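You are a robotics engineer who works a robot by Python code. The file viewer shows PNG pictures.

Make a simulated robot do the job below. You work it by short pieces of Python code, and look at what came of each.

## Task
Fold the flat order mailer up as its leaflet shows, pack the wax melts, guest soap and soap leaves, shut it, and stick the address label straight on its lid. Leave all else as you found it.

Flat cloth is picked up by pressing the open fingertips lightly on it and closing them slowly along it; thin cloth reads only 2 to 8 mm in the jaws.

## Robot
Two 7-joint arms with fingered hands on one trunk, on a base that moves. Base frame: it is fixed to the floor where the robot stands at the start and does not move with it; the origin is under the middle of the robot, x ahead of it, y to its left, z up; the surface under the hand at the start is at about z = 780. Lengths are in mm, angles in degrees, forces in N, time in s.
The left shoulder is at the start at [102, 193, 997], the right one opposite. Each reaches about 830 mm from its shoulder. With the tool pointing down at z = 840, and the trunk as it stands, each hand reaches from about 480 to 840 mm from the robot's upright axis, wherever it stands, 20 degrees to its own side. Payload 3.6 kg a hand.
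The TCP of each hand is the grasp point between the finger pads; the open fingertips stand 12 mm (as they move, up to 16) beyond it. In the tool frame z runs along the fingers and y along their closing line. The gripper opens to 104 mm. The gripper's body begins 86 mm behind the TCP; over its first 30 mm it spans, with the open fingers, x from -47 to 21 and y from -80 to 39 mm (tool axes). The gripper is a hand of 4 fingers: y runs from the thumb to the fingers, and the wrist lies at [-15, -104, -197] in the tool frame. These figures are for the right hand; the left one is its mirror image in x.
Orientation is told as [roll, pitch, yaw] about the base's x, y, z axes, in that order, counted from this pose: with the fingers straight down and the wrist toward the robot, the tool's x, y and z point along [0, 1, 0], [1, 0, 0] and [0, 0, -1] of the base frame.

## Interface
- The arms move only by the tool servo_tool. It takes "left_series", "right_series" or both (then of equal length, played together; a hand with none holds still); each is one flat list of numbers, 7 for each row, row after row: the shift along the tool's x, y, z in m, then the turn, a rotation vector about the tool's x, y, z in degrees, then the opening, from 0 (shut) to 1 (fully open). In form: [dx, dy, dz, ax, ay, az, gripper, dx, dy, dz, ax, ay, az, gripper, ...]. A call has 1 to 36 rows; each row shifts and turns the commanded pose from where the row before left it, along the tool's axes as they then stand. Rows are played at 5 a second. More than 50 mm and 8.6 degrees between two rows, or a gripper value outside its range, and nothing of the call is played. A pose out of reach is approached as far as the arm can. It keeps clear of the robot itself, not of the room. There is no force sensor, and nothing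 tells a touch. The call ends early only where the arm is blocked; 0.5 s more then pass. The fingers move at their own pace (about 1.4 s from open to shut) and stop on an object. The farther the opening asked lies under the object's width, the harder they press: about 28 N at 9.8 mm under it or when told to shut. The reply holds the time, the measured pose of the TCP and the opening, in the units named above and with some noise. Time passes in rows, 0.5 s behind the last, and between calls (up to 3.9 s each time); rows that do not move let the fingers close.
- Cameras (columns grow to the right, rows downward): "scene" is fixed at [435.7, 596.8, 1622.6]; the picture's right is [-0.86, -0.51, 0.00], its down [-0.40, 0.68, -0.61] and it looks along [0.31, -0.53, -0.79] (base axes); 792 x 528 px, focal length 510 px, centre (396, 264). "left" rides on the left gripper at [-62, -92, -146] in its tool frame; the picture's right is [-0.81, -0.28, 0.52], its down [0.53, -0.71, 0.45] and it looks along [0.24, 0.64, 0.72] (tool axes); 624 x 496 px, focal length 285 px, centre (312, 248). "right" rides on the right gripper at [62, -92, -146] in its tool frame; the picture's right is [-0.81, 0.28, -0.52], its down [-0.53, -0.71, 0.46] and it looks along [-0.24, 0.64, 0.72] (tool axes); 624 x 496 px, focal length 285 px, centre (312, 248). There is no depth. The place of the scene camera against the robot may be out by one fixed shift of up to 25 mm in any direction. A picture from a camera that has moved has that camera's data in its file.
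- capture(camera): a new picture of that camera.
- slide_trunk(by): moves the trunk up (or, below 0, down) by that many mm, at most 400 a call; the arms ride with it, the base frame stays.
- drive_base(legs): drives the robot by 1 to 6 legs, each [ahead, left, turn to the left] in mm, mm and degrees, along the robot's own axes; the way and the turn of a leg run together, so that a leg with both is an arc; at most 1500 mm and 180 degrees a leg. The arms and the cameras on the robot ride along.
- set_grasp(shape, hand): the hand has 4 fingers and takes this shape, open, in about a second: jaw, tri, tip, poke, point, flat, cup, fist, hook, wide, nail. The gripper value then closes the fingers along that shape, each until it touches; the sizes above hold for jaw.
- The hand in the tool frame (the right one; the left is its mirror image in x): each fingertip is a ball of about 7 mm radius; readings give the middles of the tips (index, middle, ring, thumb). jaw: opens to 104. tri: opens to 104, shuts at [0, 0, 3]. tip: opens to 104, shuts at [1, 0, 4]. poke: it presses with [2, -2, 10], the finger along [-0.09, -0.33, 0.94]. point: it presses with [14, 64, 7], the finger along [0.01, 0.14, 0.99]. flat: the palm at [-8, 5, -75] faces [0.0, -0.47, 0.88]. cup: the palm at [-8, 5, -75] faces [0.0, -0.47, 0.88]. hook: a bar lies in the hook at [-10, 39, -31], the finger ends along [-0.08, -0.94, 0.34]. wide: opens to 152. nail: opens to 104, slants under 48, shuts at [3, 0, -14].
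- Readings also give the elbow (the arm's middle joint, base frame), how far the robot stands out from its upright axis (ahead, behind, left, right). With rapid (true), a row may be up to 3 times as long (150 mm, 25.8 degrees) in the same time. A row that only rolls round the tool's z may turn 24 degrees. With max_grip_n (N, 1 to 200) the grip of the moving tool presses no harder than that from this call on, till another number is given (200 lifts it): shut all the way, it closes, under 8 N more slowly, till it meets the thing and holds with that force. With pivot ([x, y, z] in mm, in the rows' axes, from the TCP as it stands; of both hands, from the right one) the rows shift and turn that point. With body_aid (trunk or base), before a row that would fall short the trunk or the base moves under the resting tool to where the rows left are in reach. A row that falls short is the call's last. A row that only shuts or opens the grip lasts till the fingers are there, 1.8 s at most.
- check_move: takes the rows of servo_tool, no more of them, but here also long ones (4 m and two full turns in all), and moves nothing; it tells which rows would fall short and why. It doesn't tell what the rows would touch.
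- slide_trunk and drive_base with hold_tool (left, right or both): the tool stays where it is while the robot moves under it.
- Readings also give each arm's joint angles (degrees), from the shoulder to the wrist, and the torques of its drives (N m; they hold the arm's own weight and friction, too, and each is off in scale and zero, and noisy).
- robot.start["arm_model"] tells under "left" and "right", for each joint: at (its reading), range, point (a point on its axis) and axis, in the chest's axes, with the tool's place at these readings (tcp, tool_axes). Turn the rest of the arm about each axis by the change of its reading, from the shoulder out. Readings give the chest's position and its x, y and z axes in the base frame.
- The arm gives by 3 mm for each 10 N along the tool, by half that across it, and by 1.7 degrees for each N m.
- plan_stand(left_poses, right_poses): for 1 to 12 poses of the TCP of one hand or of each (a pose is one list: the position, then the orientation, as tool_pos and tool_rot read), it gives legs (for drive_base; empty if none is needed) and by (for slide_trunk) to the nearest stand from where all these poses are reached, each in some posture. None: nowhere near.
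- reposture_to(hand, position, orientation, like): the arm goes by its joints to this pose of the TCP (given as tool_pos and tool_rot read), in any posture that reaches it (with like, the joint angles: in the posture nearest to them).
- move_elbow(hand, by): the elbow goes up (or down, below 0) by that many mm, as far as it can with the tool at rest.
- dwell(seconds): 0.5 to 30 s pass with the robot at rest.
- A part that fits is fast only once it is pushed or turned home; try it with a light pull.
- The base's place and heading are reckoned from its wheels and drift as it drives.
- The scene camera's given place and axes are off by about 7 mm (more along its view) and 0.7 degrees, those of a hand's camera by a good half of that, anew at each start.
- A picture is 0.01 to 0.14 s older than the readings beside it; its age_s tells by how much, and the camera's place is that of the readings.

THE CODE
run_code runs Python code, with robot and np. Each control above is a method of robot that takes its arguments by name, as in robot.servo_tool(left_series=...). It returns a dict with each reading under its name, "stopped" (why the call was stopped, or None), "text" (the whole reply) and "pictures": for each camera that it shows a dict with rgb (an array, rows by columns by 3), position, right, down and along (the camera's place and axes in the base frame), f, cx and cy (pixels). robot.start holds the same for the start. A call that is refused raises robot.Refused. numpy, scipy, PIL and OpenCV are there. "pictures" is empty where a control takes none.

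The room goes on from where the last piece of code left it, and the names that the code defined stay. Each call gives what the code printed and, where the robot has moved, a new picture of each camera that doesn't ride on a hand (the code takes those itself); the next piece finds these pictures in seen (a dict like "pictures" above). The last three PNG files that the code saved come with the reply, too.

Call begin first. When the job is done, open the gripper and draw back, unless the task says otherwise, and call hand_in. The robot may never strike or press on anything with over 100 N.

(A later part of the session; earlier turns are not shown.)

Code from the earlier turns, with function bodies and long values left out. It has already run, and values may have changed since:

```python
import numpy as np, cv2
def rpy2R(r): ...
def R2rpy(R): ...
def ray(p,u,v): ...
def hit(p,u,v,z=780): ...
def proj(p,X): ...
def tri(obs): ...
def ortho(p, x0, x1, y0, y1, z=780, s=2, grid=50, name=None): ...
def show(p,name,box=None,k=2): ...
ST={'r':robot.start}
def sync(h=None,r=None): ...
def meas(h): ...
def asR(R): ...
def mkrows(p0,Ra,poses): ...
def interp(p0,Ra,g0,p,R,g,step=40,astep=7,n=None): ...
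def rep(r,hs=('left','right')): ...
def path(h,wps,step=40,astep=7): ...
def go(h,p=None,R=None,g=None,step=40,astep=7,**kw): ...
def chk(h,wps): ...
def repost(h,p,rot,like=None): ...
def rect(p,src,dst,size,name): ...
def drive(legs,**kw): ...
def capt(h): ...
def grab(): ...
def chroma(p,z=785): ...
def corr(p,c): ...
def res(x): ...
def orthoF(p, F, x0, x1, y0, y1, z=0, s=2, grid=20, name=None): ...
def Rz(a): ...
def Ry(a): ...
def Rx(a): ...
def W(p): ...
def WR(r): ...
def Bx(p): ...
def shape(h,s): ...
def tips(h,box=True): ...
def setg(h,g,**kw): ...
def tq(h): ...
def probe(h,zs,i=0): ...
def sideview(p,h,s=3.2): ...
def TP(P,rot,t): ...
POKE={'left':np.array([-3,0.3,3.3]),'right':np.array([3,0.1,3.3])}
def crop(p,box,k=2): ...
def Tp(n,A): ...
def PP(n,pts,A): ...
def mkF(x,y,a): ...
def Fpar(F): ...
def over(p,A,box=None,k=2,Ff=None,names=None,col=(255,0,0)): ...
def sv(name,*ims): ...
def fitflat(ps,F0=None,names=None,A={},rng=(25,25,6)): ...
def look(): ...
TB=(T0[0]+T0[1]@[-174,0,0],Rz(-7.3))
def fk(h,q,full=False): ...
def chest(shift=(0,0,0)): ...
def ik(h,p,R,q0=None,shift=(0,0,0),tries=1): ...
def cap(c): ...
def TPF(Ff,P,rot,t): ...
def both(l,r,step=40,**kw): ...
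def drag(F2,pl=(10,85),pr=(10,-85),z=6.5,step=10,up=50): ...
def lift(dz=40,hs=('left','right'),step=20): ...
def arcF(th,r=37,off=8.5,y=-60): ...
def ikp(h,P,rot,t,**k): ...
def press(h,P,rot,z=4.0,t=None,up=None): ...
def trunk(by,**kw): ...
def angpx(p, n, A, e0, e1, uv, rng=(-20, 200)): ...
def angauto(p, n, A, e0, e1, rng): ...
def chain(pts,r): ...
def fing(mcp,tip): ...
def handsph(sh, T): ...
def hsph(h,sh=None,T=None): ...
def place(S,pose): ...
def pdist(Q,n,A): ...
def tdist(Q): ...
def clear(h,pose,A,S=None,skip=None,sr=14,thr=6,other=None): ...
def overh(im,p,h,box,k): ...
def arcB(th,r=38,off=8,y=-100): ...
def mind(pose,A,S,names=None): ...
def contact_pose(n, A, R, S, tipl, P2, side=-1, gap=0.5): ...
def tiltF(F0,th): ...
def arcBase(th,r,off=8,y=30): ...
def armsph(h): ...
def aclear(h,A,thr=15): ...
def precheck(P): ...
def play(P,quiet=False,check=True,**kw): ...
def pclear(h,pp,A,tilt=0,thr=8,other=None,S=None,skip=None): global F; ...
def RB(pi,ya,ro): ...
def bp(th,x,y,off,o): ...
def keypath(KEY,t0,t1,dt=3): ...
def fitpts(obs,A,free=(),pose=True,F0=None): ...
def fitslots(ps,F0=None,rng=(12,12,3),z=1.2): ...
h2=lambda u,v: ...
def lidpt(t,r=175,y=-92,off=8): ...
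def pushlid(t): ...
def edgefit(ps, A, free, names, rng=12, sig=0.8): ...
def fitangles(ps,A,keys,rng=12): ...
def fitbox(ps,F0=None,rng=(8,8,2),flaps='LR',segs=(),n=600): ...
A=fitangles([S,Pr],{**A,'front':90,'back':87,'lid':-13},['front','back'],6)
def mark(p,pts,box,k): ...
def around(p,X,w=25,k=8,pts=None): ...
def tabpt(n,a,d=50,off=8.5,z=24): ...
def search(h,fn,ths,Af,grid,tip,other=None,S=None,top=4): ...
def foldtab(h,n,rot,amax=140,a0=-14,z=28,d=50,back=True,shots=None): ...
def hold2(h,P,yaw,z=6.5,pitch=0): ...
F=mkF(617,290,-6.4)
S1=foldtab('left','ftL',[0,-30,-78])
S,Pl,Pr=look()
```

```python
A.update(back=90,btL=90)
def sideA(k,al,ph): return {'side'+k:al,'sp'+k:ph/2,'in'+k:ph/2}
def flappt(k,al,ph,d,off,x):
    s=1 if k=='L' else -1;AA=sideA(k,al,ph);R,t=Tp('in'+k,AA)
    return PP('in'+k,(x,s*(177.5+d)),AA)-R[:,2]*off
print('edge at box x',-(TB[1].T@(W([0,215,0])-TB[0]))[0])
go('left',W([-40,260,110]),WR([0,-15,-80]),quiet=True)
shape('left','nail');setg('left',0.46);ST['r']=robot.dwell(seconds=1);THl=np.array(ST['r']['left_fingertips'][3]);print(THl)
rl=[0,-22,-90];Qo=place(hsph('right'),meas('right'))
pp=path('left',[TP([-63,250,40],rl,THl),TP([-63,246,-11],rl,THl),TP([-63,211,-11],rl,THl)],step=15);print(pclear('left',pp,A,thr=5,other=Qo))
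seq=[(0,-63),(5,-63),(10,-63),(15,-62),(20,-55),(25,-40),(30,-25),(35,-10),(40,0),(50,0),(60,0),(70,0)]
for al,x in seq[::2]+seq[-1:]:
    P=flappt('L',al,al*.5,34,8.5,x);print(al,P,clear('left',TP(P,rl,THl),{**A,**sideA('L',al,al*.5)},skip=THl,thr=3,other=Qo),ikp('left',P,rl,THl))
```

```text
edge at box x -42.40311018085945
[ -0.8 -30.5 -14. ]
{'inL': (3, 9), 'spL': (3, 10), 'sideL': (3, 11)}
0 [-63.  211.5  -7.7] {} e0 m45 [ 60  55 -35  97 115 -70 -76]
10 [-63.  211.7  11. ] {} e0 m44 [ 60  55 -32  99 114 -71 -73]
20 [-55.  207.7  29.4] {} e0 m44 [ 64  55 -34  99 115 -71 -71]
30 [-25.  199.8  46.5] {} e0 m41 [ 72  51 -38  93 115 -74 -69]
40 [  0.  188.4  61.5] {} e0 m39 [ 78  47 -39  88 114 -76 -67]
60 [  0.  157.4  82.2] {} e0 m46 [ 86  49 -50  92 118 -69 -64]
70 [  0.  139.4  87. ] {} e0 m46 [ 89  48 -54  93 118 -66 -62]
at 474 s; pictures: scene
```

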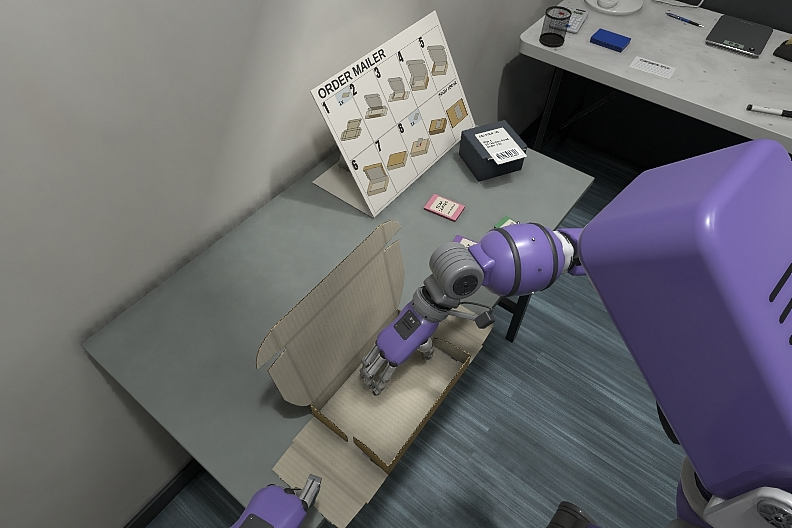

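```python
play({'left':pp},quiet=True);print(tips('left')[3])
play({'left':path('left',[TP(flappt('L',al,al*.5,34,8.5,x),rl,THl) for al,x in seq[:9]],step=8)},quiet=True)
S,Pl,Pr=look();AA={**A,**sideA('L',40,20)};print(tips('left')[3],tips('right')[:,2])
sv('a.png',over(S,AA,(250,350,430,528),3),over(Pl,AA,(224,100,624,450),2))
```

```text
[-67.9 209.  -13.3]
[ -2.5 190.6  58.2] [ 9.5  9.3 13.4 10.5]
at 484 s; pictures: scene, a.png
```

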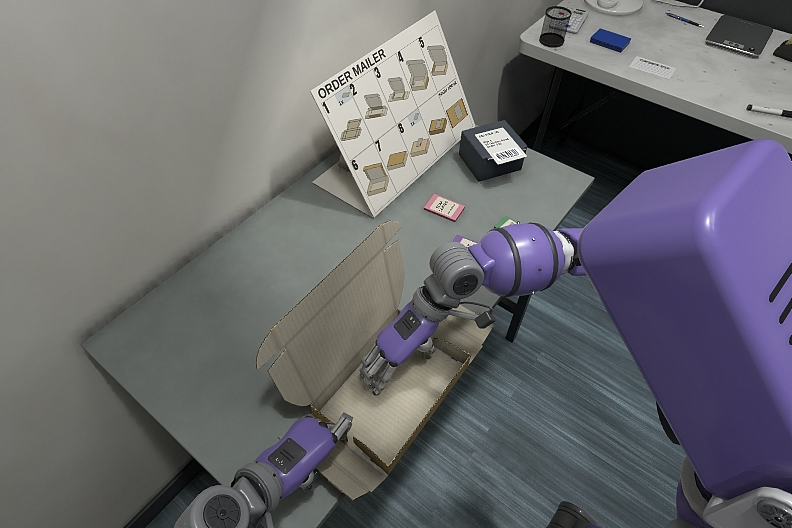

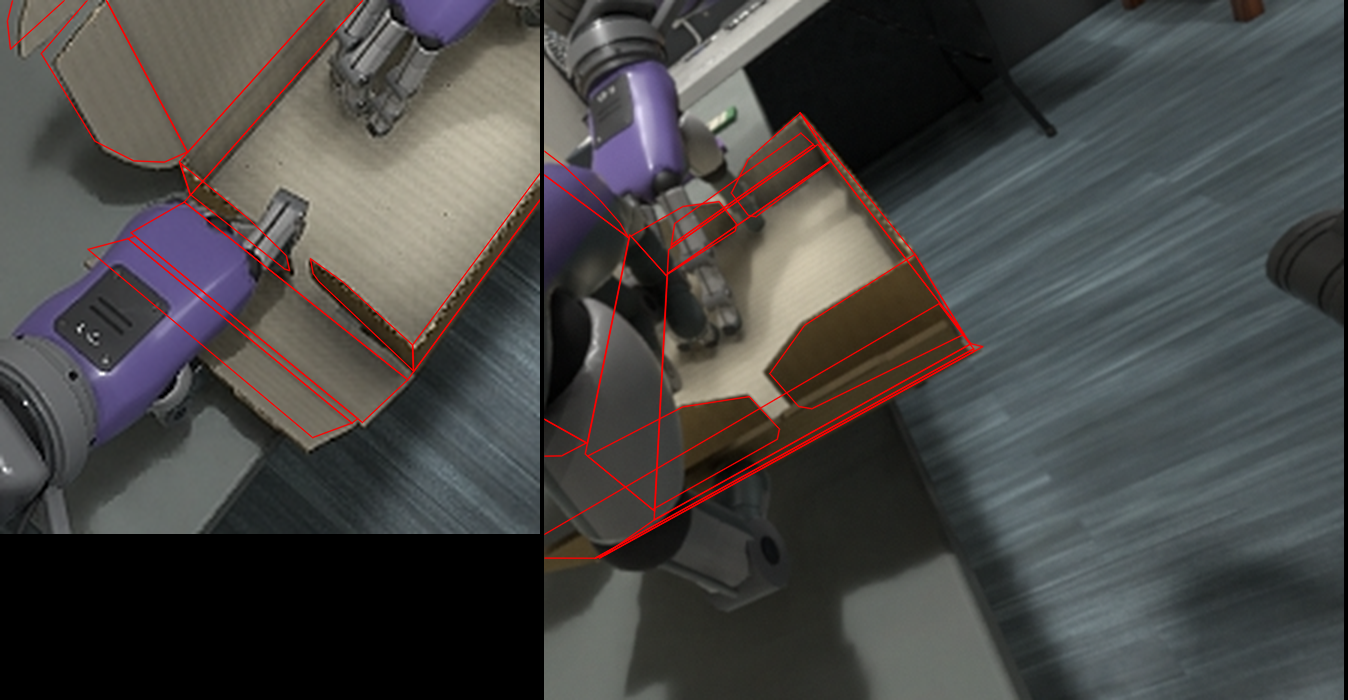

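```python
seq2=[(45,20),(55,23),(65,26),(75,30),(83,34),(88,40)]
pp=path('left',[TP(flappt('L',al,ph,34,8,0),rl,THl) for al,ph in seq2],step=8)
print(pclear('left',pp[-3:],{**A,**sideA('L',88,40)},thr=12,other=Qo,skip=THl))
play({'left':pp},quiet=True)
S1=cap('scene');P1=cap('left');print(tips('left')[3],tips('right')[:,2])
play({'left':path('left',[TP(flappt('L',al,ph,36,9,0),rl,THl) for al,ph in [(75,25),(60,15),(45,10),(35,5)]],step=12)},quiet=True)
go('left',W([-10,250,120]),WR([-10,-10,-60]),quiet=True)
S,Pl,Pr=look();AA={**A,**sideA('L',55,20)}
sv('a.png',over(S1,{**A,**sideA('L',88,40)},(250,350,430,528),3),over(S,AA,(250,350,430,528),3),over(Pl,AA,(224,100,544,400),2.2))
```

```text
{'inL': (9, 2)}
[ -2.3 109.9  84.5] [ 9.5  9.3 13.4  9.5]
at 494 s; pictures: scene, a.png
```

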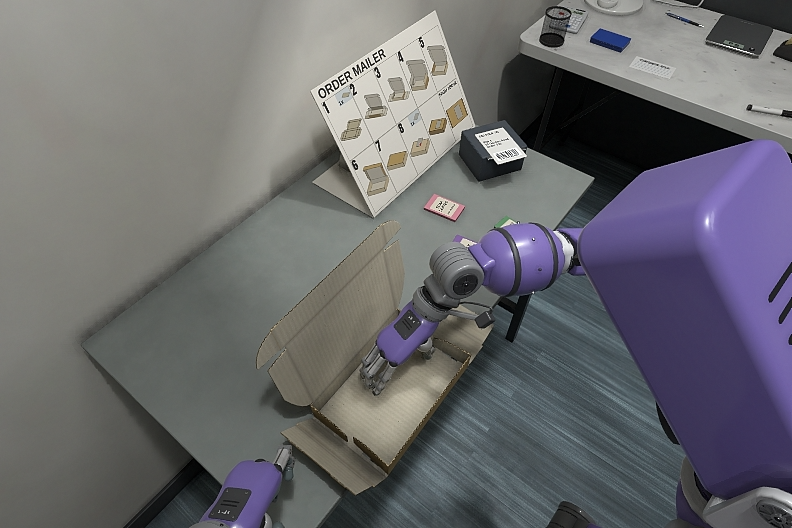

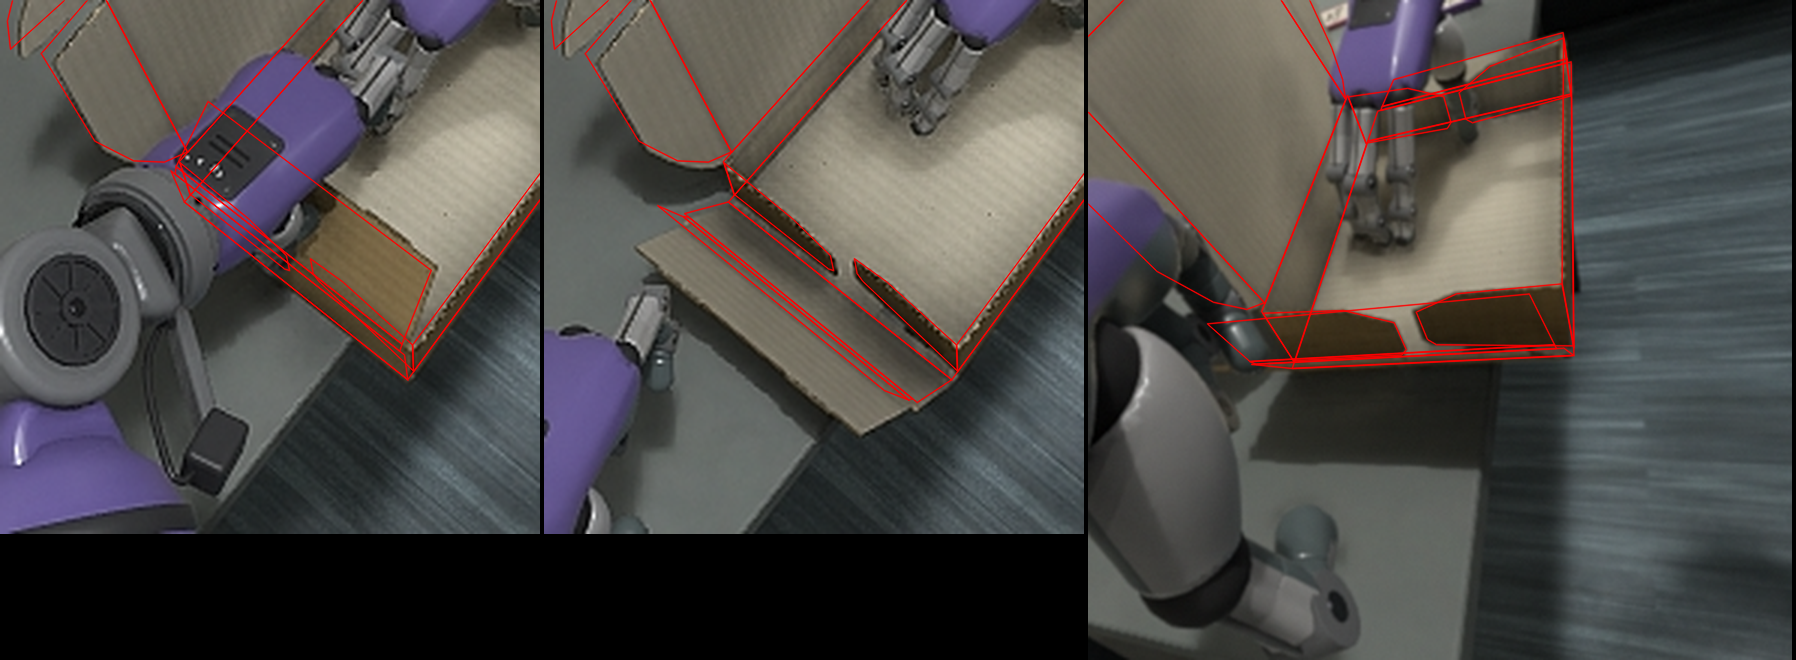

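```python
def jawT(h,g):
    m=1 if h=='right' else -1
    return np.array([[6*m,7+52*g,3.6],[-11*m,7+52*g,4],[-27.5*m,8+52*g,0],[0,-8-51.5*g,3]])
def rollposes(k,x0=-5):
    h='left' if k=='L' else 'right';s=1 if k=='L' else -1;yaw=-90*s;out=[]
    def mk(P,pitch,g,al,ph):
        T=jawT(h,g);P=np.array(P);P[0]=x0+11
        out.append((*TP(P,[0,pitch,yaw],T[1]),g,al,ph))
    for al,ph,pi,off in [(38,0,-32,12),(48,3,-35,9),(60,12,-35,8),(72,22,-35,8),(82,32,-35,8),(90,44,-36,8),(92,56,-42,8)]:
        mk(flappt(k,al,ph,32,off,0),pi,.43,al,ph)
    for ph,zt in [(68,31),(80,30),(92,29),(104,28),(116,28),(128,27),(140,26),(150,24),(160,22),(168,21)]:
        P=flappt(k,91,ph,31,7.5,0);Tt=np.array([0,s*(123.5+8.2),zt]);dv=P-Tt;dist=np.hypot(dv[1],dv[2])
        mk(P,-np.degrees(np.arctan2(dv[2],abs(dv[1]))),(dist-15)/103.5,91,ph)
    return out
RP=rollposes('L')
for p,R,g,al,ph in RP:
    print(al,ph,round(g,2),Bx(p),round(R2rpy(F[1].T@R)[1]),clear('left',(p,R),{**A,**sideA('L',al,ph),'ftL':90},S=hsph('left','jaw',jawT('left',g)),thr=2,other=Qo),'%d/%d'%ik('left',p,R)[1:])
```

```text
38 0 0.43 [ -5.  225.7  32.1] -32 {'inL': -7} 0/31
48 3 0.43 [ -5.  213.   46.7] -35 {'inL': -7} 0/30
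60 12 0.43 [ -5.  193.7  62.3] -35 {'inL': -3} 0/32
72 22 0.43 [ -5.  171.1  71.3] -35 {'inL': 0} 0/34
82 32 0.43 [ -5.  149.8  73.2] -35 {'inL': 0} 0/37
90 44 0.43 [ -5.  130.7  68.9] -36 {'inL': 0} 0/39
92 56 0.43 [ -5.  120.2  61. ] -42 {'inL': 0} 0/35
91 68 0.4 [ -5.  114.8  54.4] -46 {'sideL': 0, 'inL': -1} 0/38
91 80 0.39 [ -5.  112.6  51.1] -40 {'sideL': 0, 'inL': -1} 0/39
91 92 0.38 [ -5.  111.   47.4] -33 {'sideL': 0, 'inL': -1} 0/43
91 104 0.35 [ -5.  110.1  43.5] -27 {'sideL': 0, 'inL': -1} 0/45
91 116 0.32 [ -5.  109.8  40. ] -20 {'sideL': 0, 'inL': -1} 0/46
91 128 0.29 [ -5.  110.3  36.2] -13 {'sideL': 0, 'inL': -1} 0/46
91 140 0.25 [ -5.  111.5  32.5] -7 {'sideL': -1, 'inL': -1} 0/46
91 150 0.21 [ -5.  113.   29.2] -4 {'sideL': -1, 'inL': -1} 0/46
91 160 0.17 [ -5.  115.   26.2] -1 {'sideL': -1, 'inL': -1} 0/46
91 168 0.13 [ -5.  116.7  24.4] 2 {'sideL': -1, 'inL': -1} 0/46
at 494 s; pictures: none, as the robot has not moved
```

```python
go('left',W([-5,265,100]),WR([0,-25,-90]),quiet=True);shape('left','jaw');setg('left',.43)
p,R,g=RP[0][:3]
pp=path('left',[(p+F[1]@[0,22,25],R,g),(p+F[1]@[0,18,0],R,g)],step=15);print(pclear('left',pp,{**A,**sideA('L',48,0)},thr=5));play({'left':pp},quiet=True)
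play({'left':path('left',[r[:3] for r in RP[:10]],step=6,astep=4)})
S,Pl,Pr=look();AA={**A,**sideA('L',91,92)};print(tips('left'),tips('right')[:,2])
sv('a.png',over(S,AA,(250,350,430,528),3),over(Pl,AA,(224,150,574,496),1.9),over(Pr,AA,(100,0,400,300),2.2))
```

```text
{}
left pos [621.4 401.7 825.2] rot [  0.  -33.6 -96.4] w 38.8 err [-3.   0.8 -2.2] aerr [-0.3  0.  -0. ] q [ 79.6  49.5 -53.5  88.  131.7 -62.4 -79.9]
[[-14.   86.1  56.9]
 [  2.9  86.6  56.2]
 [ 18.8  88.3  59.9]
 [ -9.1 133.3  27.1]] [ 9.  10.9 12.8  8.4]
at 510 s; pictures: scene, a.png
```

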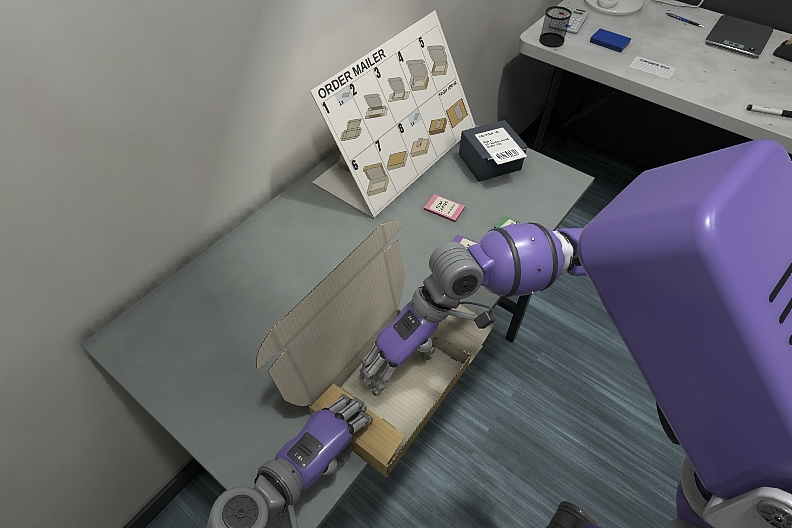

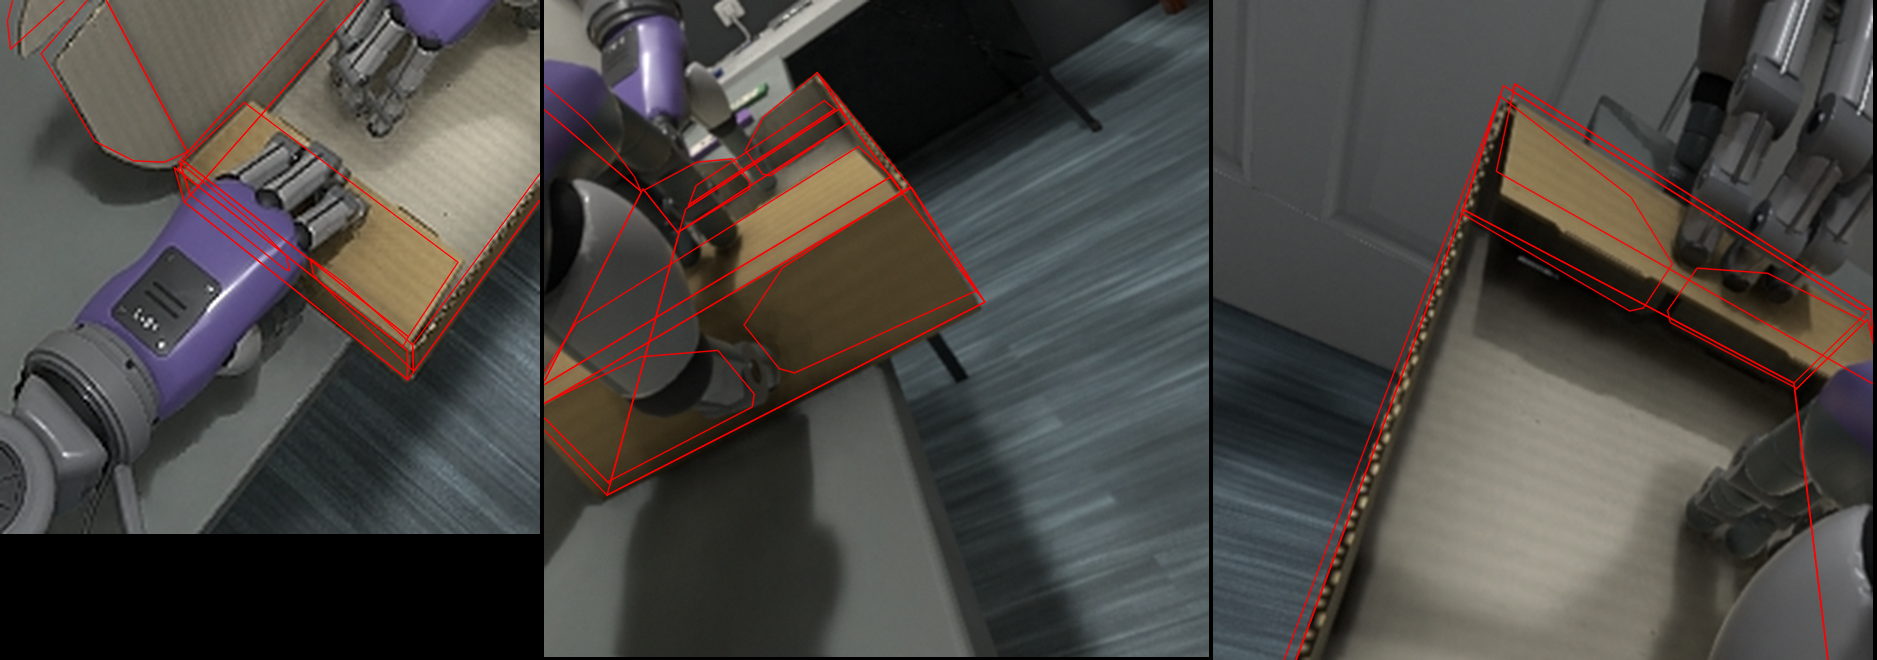

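```python
play({'left':path('left',[r[:3] for r in RP[10:16]],step=3,astep=3)})
S,Pl,Pr=look();AA={**A,**sideA('L',91,160)};print(tips('left'),tips('right')[:,2])
sv('a.png',over(S,AA,(250,350,430,528),3),over(Pl,AA,(224,150,574,496),1.9),over(Pr,AA,(100,0,400,300),2.2))
```

```text
left pos [621.1 404.5 806.7] rot [  0.1  -1.  -96.3] w 22.3 err [-3.7 -0.3  0.5] aerr [-0.2 -0.1  0.1] q [ 97.9  46.6 -70.   97.  100.6 -65.9 -48.8]
[[-14.3  97.3  23.1]
 [  2.9  96.3  24.4]
 [ 19.   98.2  28. ]
 [ -9.3 128.2  24.6]] [ 9.6  9.3 13.6  8.5]
at 516 s; pictures: scene, a.png
```

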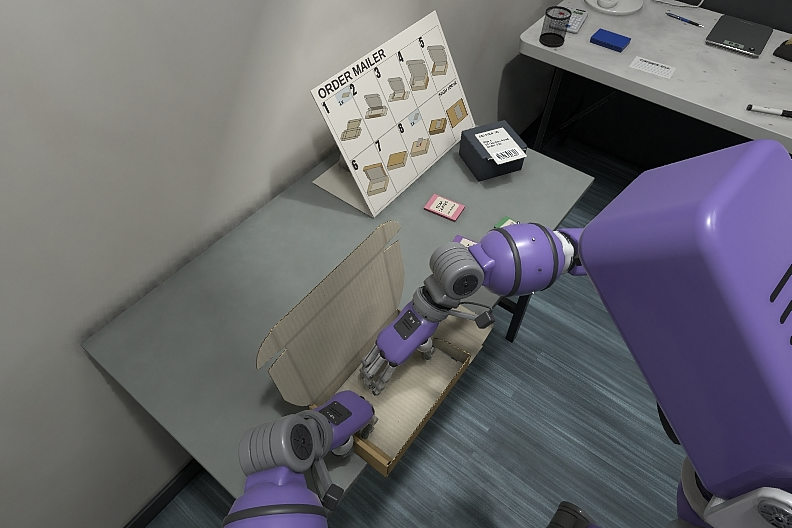

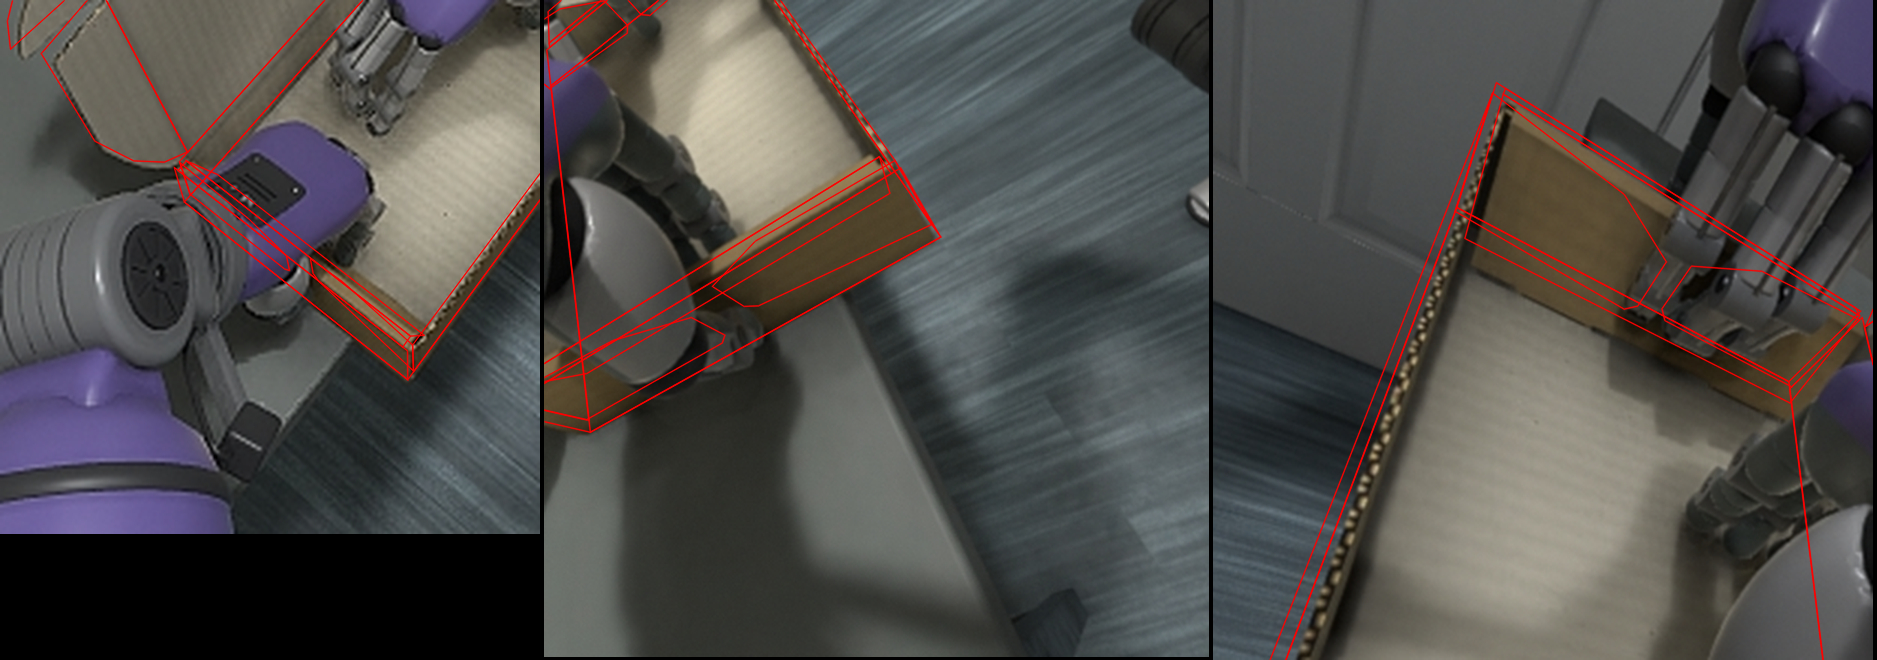

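```python
Rq=WR([0,0,-90])
play({'left':path('left',[(W([-3,117.5,23]),Rq,.13),(W([-3,119.5,21]),Rq,.08),(W([-3,120.5,20]),Rq,.04)],step=1)},max_grip_n=20)
ST['r']=robot.dwell(seconds=1)
S,Pl,Pr=look();AA={**A,**sideA('L',90,180)};print(tips('left'),ST['r']['left_gripper_width'],tips('right')[:,2])
sv('a.png',crop(Pl,(274,150,524,400),2.5),crop(Pr,(170,20,400,250),3))
```

```text
left pos [623.6 406.6 802.9] rot [  0.2  -0.7 -96.3] w 16.9 err [-3.9 -3.5  2.9] aerr [-0.7 -0.1  0.1] q [ 97.8  46.7 -70.   96.5 100.6 -66.2 -49.3]
[[-12.  102.5  20. ]
 [  4.4 101.7  20.3]
 [ 20.7 102.2  24.1]
 [ -6.8 128.2  21.3]] 16.9 [ 9.5  9.4 13.4  8.6]
at 521 s; pictures: scene, a.png
```

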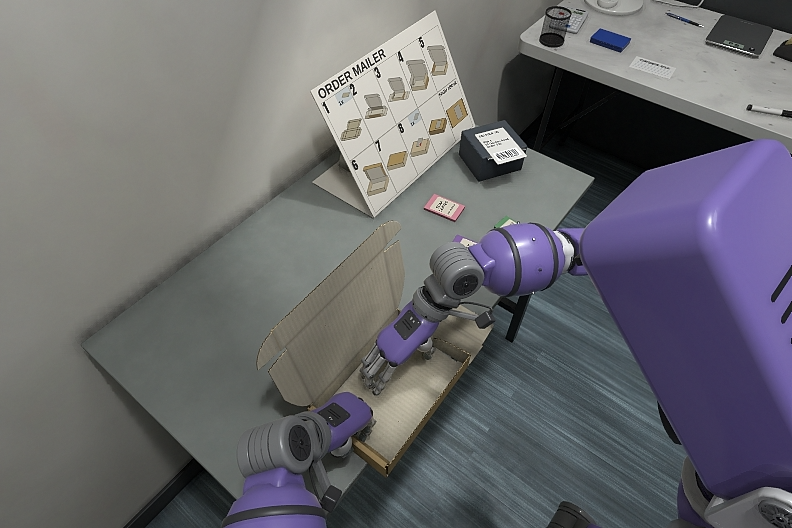

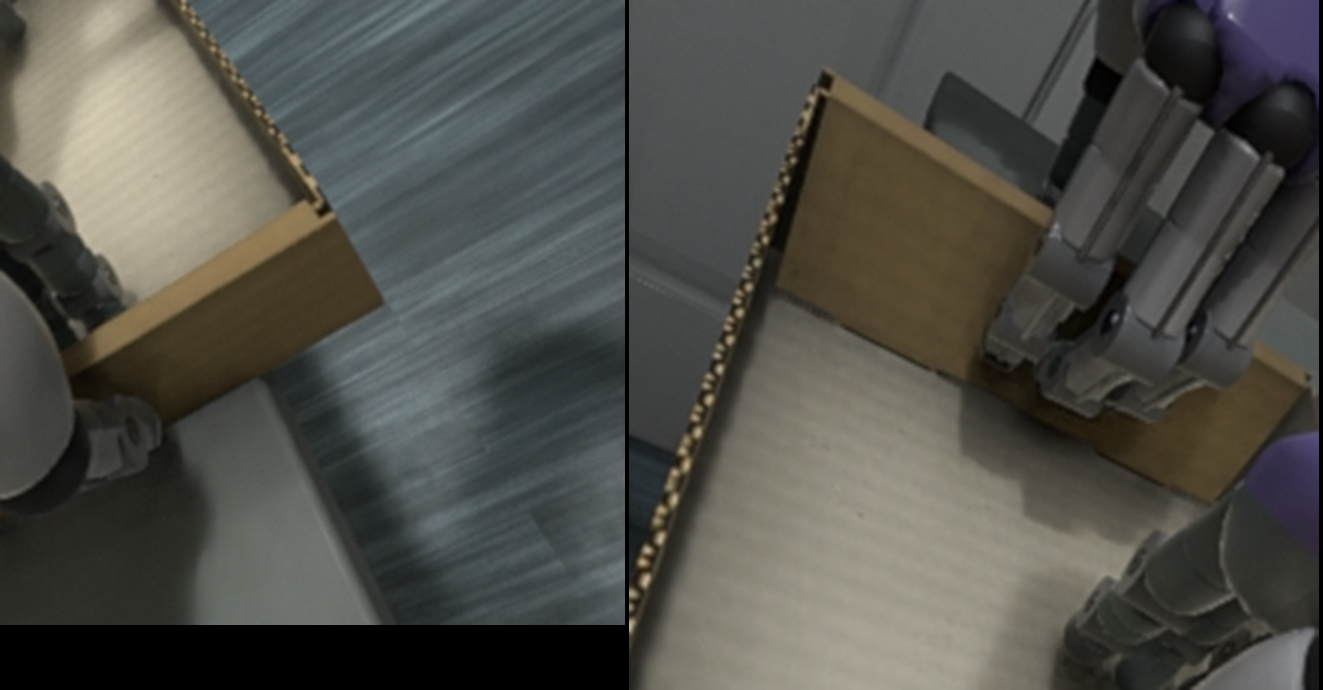

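```python
play({'left':path('left',[(W([-3,119.5,20]),Rq,0.0)],step=1)},max_grip_n=40)
ST['r']=robot.dwell(seconds=1)
S,Pl,Pr=look();print(tips('left'),ST['r']['left_gripper_width'],tips('right')[:,2])
sv('a.png',crop(Pl,(274,150,524,400),2.5),crop(Pr,(170,20,400,250),3))
```

```text
left pos [623.4 409.8 802.4] rot [  0.   -0.3 -96.3] w 12.4 err [-3.9  0.7  2.4] aerr [-0.3  0.   0.1] q [ 97.7  46.7 -70.1  96.3 100.3 -66.4 -49.3]
[[-12.9 109.6  19.5]
 [  2.7 108.8  20.5]
 [ 20.5 108.6  23.4]
 [ -6.6 126.5  21.4]] 12.1 [ 9.7 10.1 13.6  9.6]
at 526 s; pictures: scene, a.png
```

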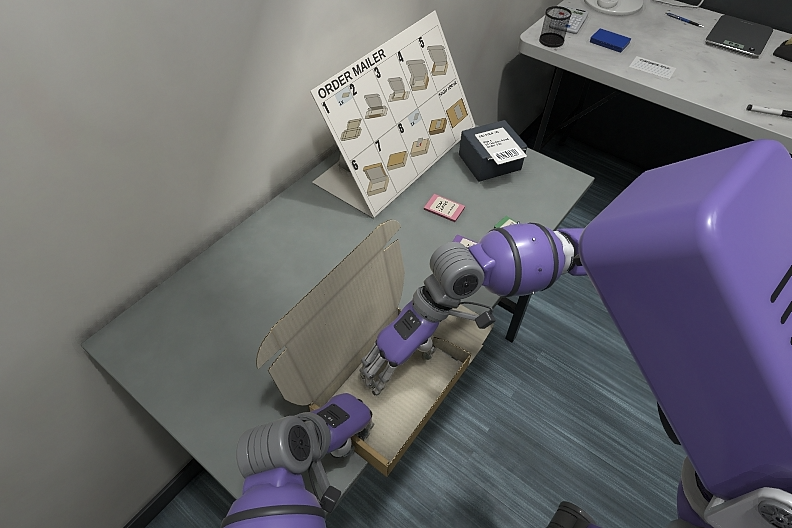

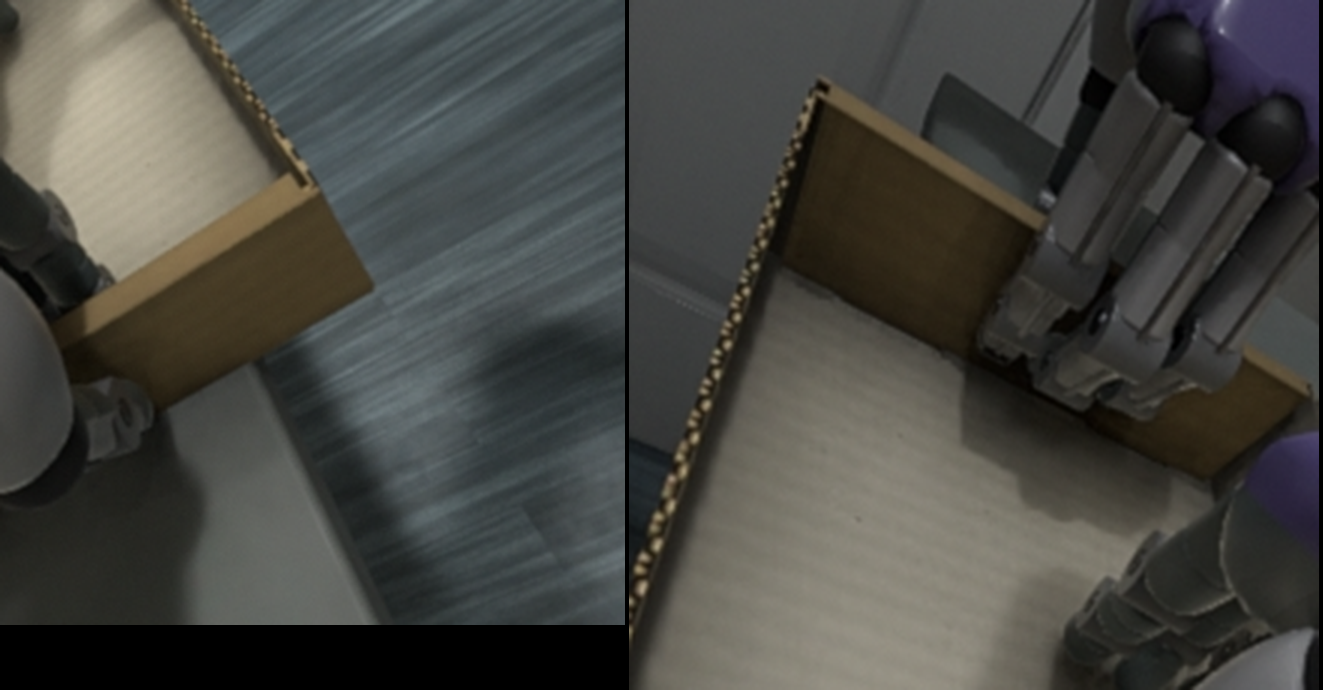

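```python
play({'left':path('left',[(W([-3,118,21]),Rq,0.35)]*3)},quiet=True)
go('left',W([-3,118,90]),step=15,quiet=True)
go('left',W([-10,200,130]),WR([-15,-10,-55]),quiet=True)
robot.dwell(seconds=1)
S,Pl,Pr=look();AA={**A,**sideA('L',90,180)}
sv('a.png',over(S,AA,(250,350,430,528),3),crop(Pl,(274,150,524,400),2.5),crop(Pr,(170,20,400,250),3))
```

```text
at 534 s; pictures: scene, a.png
```

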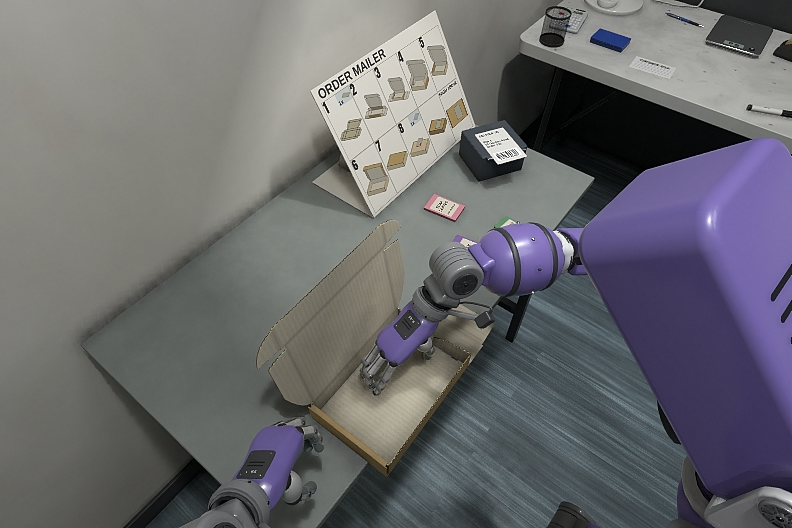

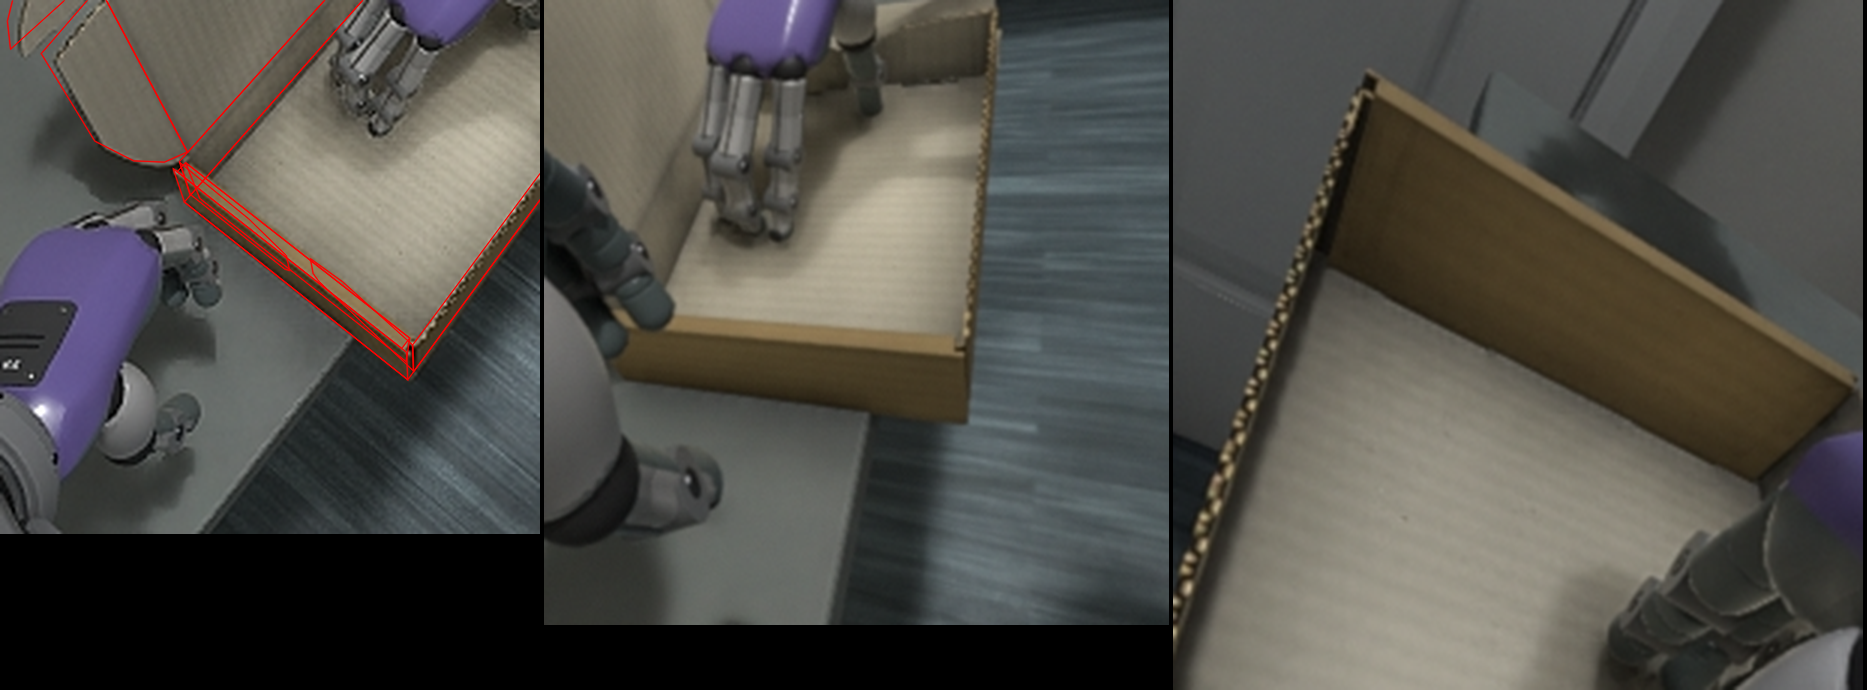

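```python
A.update(sideA('L',90,180));A.update(ftL=90,btL=90)
go('right',W([5,-35,85]),step=15,quiet=True)
go('right',W([-40,-260,115]),WR([0,-15,80]),quiet=True)
shape('right','nail');setg('right',0.46)
setg('left',1.0,max_grip_n=200);ST['r']=robot.dwell(seconds=1);THr=np.array(ST['r']['right_fingertips'][3]);print(THr)
S,Pl,Pr=look();Fs=fitbox([S],flaps='R');Fr=fitbox([Pr],flaps='R')
F=mkF(*(Fpar(Fs)*.5+Fpar(Fr)*.5));print(Fpar(F),'edge at box x',-(TB[1].T@(W([0,-215,0])-TB[0]))[0])
hold2('left',(5,30),-72)
sv('a.png',over(S,A,(330,250,530,420),3),over(Pr,A,(50,100,400,400),2))
```

```text
[  0.9 -30.5 -14.5]
box [614.2 289.   -6. ] -17.0
box [618.4 287.5  -6.3] -17.1
[616.3 288.3  -6.1] edge at box x -49.657612797654316
hold clear {'base': 0, 'table': 1}
[ 9.9 10.3 10.9  9.4]
at 554 s; pictures: scene, a.png
```

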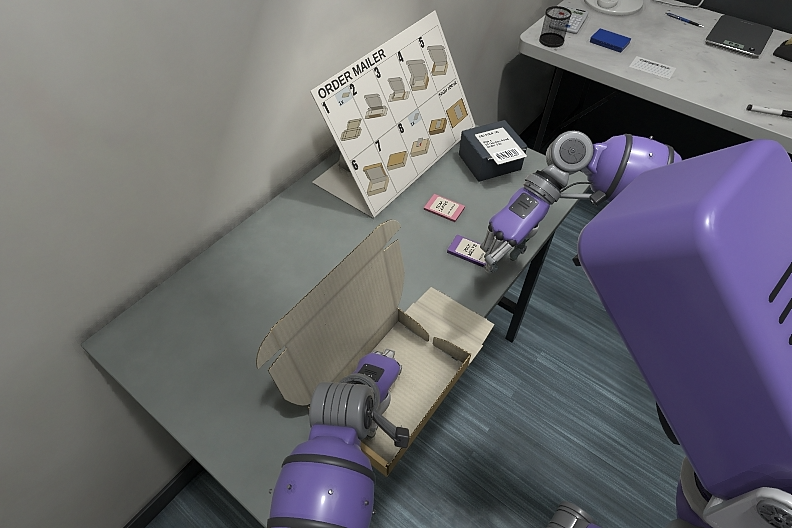

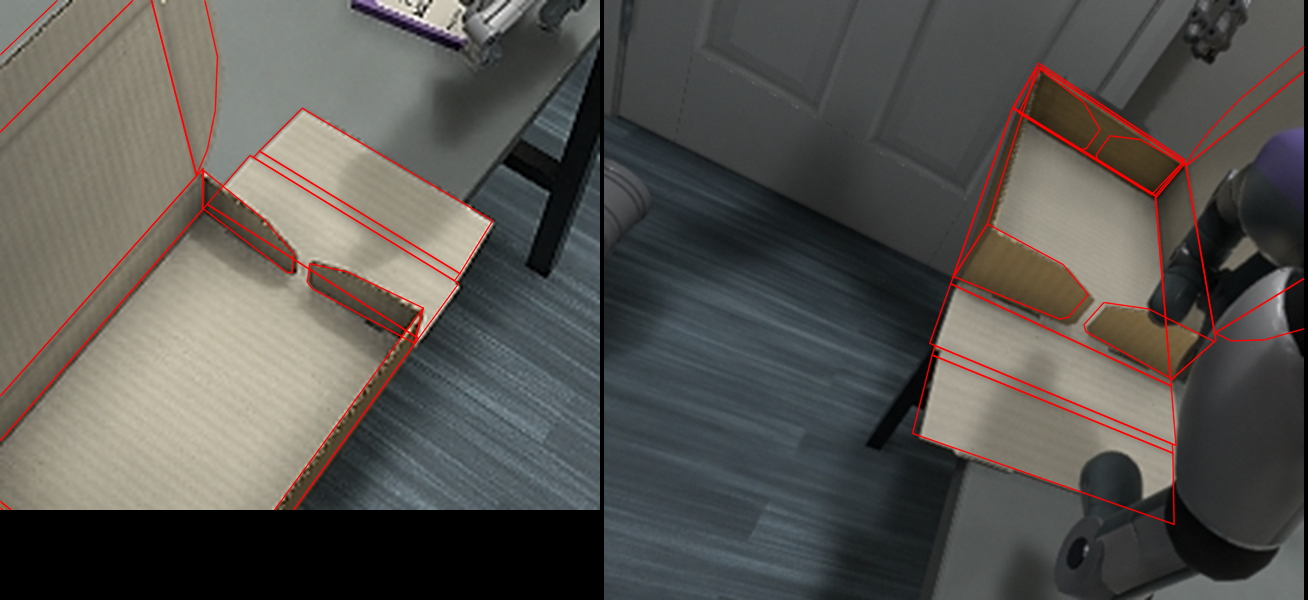

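```python
print('table edge',Bx(hit(Pr,227,332.5)),'flap corner',Bx(hit(Pr,(919-604)/2+50,435/2+100,781)))
rr=[0,-22,90];Qo=place(hsph('left'),meas('left'))
go('right',*TP([-66,-250,40],rr,THr),step=20,quiet=True)
e=tips('right')[3]-[-66,-250,40];print('offset',e)
pp=path('right',[TP(np.array([-64,-246,-12])-e*[1,0,0],rr,THr),TP(np.array([-64,-211,-12])-e*[1,0,0],rr,THr)],step=10);print(pclear('right',pp,A,thr=6,other=Qo))
play({'right':pp},quiet=True);print(tips('right')[3])
play({'right':path('right',[TP(flappt('R',al,al*.5,34,8.5,x-(e[0]+1 if al<20 else 0)),rr,THr) for al,x in seq[:9]],step=8)},quiet=True)
S,Pl,Pr=look();AA={**A,**sideA('R',40,20)};print(tips('right')[3],tips('left')[:,2])
sv('a.png',over(S,AA,(360,250,540,420),3),over(Pr,AA,(0,100,400,450),1.8))
```

```text
table edge [ -50.3 -230.6    0. ] flap corner [ -71.2 -223.3    1. ]
offset [ 1.  -0.5 -0.9]
{'table': (6, 4), 'inR': (1, 5), 'sideR': (1, 7), 'spR': (1, 6)}
[ -62.3 -212.2  -12.7]
[   2.9 -190.2   58. ] [10.3  9.4 11.3  9.2]
at 566 s; pictures: scene, a.png
```

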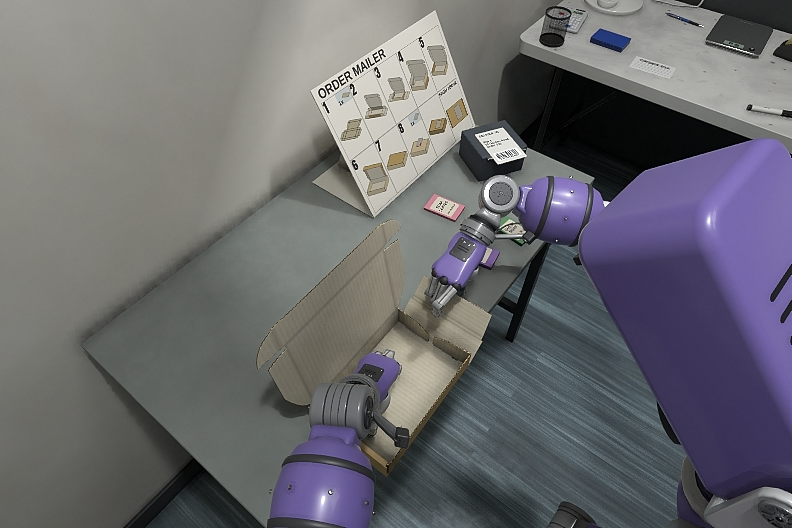

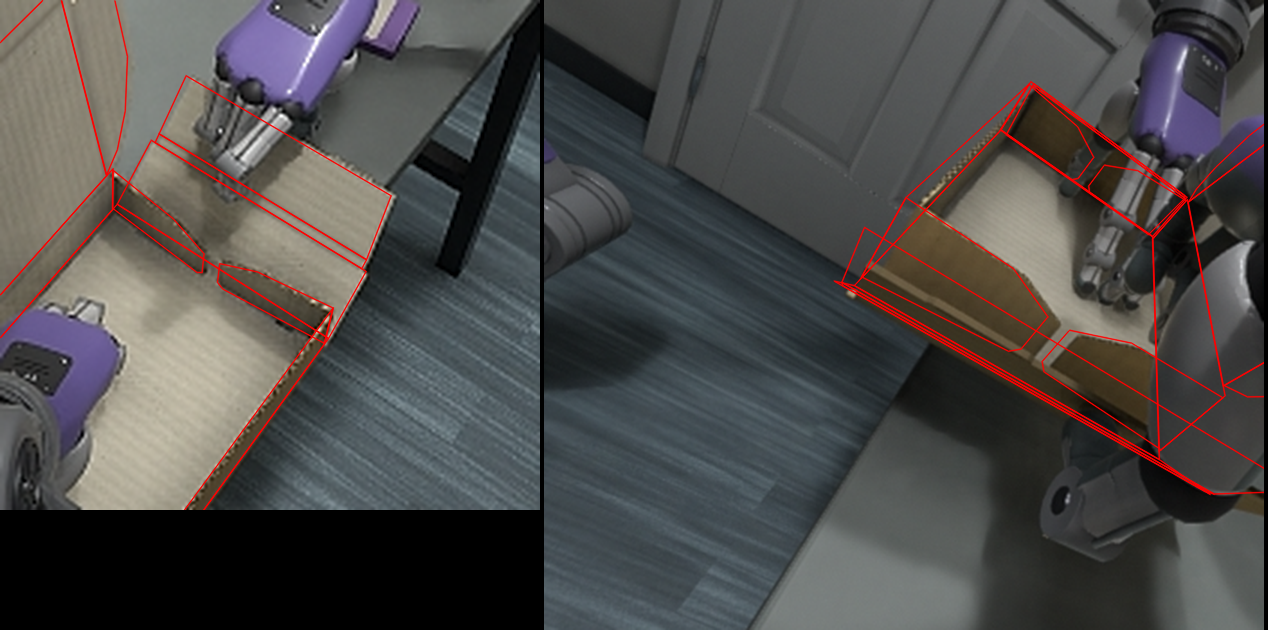

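```python
pp=path('right',[TP(flappt('R',al,ph,34,8,0),rr,THr) for al,ph in seq2],step=8)
print(pclear('right',pp[-3:],{**A,**sideA('R',88,40)},thr=12,other=Qo,skip=THr))
play({'right':pp},quiet=True);robot.dwell(seconds=1)
play({'right':path('right',[TP(flappt('R',al,ph,36,9,0),rr,THr) for al,ph in [(75,25),(60,15),(45,10),(35,5)]],step=12)},quiet=True)
go('right',W([-5,-265,100]),WR([0,-25,90]),quiet=True);shape('right','jaw');setg('right',.43)
S0_=cap('scene')
RP=rollposes('R',x0=-7)
p,R,g=RP[0][:3]
pp=path('right',[(p+F[1]@[0,-20,25],R,g),(p+F[1]@[0,-16,2],R,g)],step=15);print(pclear('right',pp,{**A,**sideA('R',48,0)},thr=5))
print(precheck({'right':path('right',[(p+F[1]@[0,-16,2],R,g)]+[r[:3] for r in RP])})[:200])
sv('a.png',over(S0_,{**A,**sideA('R',48,0)},(360,250,540,420),3))
```

```text
{'inR': (8, 2)}
{}
every row is in reach
right fingertips at the last pose, as now bent (base frame): [[596.0, 202.0, 798.0], [612.0, 200.0, 798.0], [628.0, 200.0, 802.0], [595.0, 143.0, 801.0]]
at 580 s; pictures: scene, a.png
```

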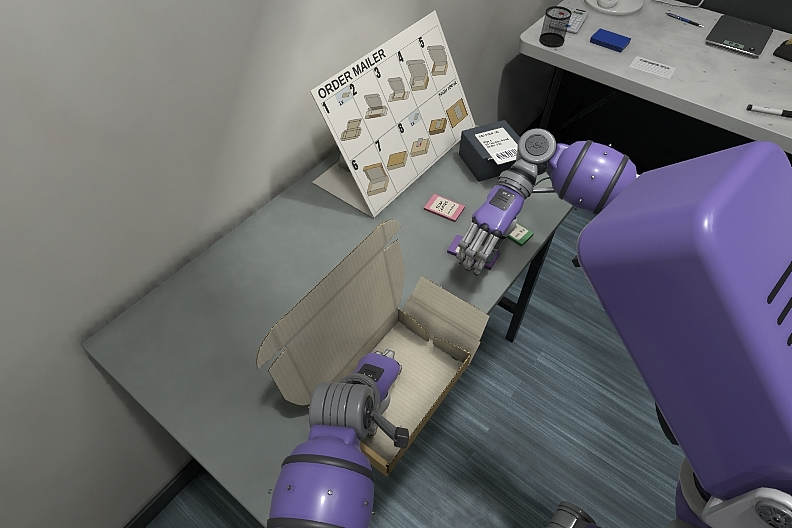

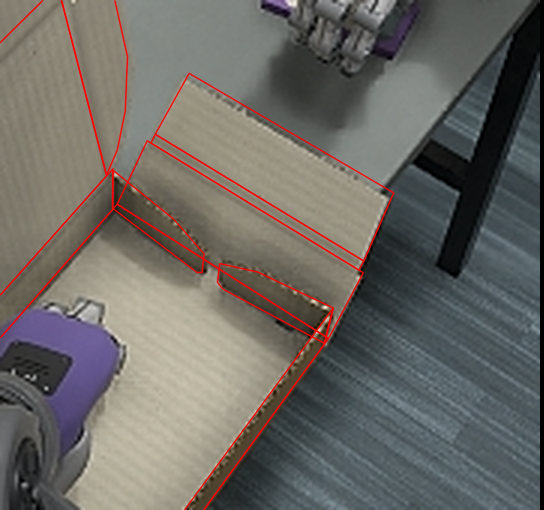

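```python
play({'right':pp},quiet=True)
play({'right':path('right',[r[:3] for r in RP[:10]],step=6,astep=4)})
S,Pl,Pr=look();AA={**A,**sideA('R',91,92)};print(tips('right'),tips('left')[:,2])
sv('a.png',over(S,AA,(360,250,540,420),3),over(Pr,AA,(50,150,400,496),1.9),over(Pl,AA,(224,0,524,300),2.2))
```

```text
right pos [599.6 177.5 826.8] rot [ -0.2 -33.5  83.8] w 38.5 err [ 2.1 -1.2 -0.6] aerr [ 0.2 -0.2 -0.2] q [ 76.9  50.7 -48.6  86.2 131.3 -66.4 -80.9]
[[ -10.5  -88.2   57.3]
 [   6.1  -87.4   58.5]
 [  22.8  -89.1   62. ]
 [  -4.1 -133.4   28.7]] [10.6  9.1 11.6  8. ]
at 592 s; pictures: scene, a.png
```

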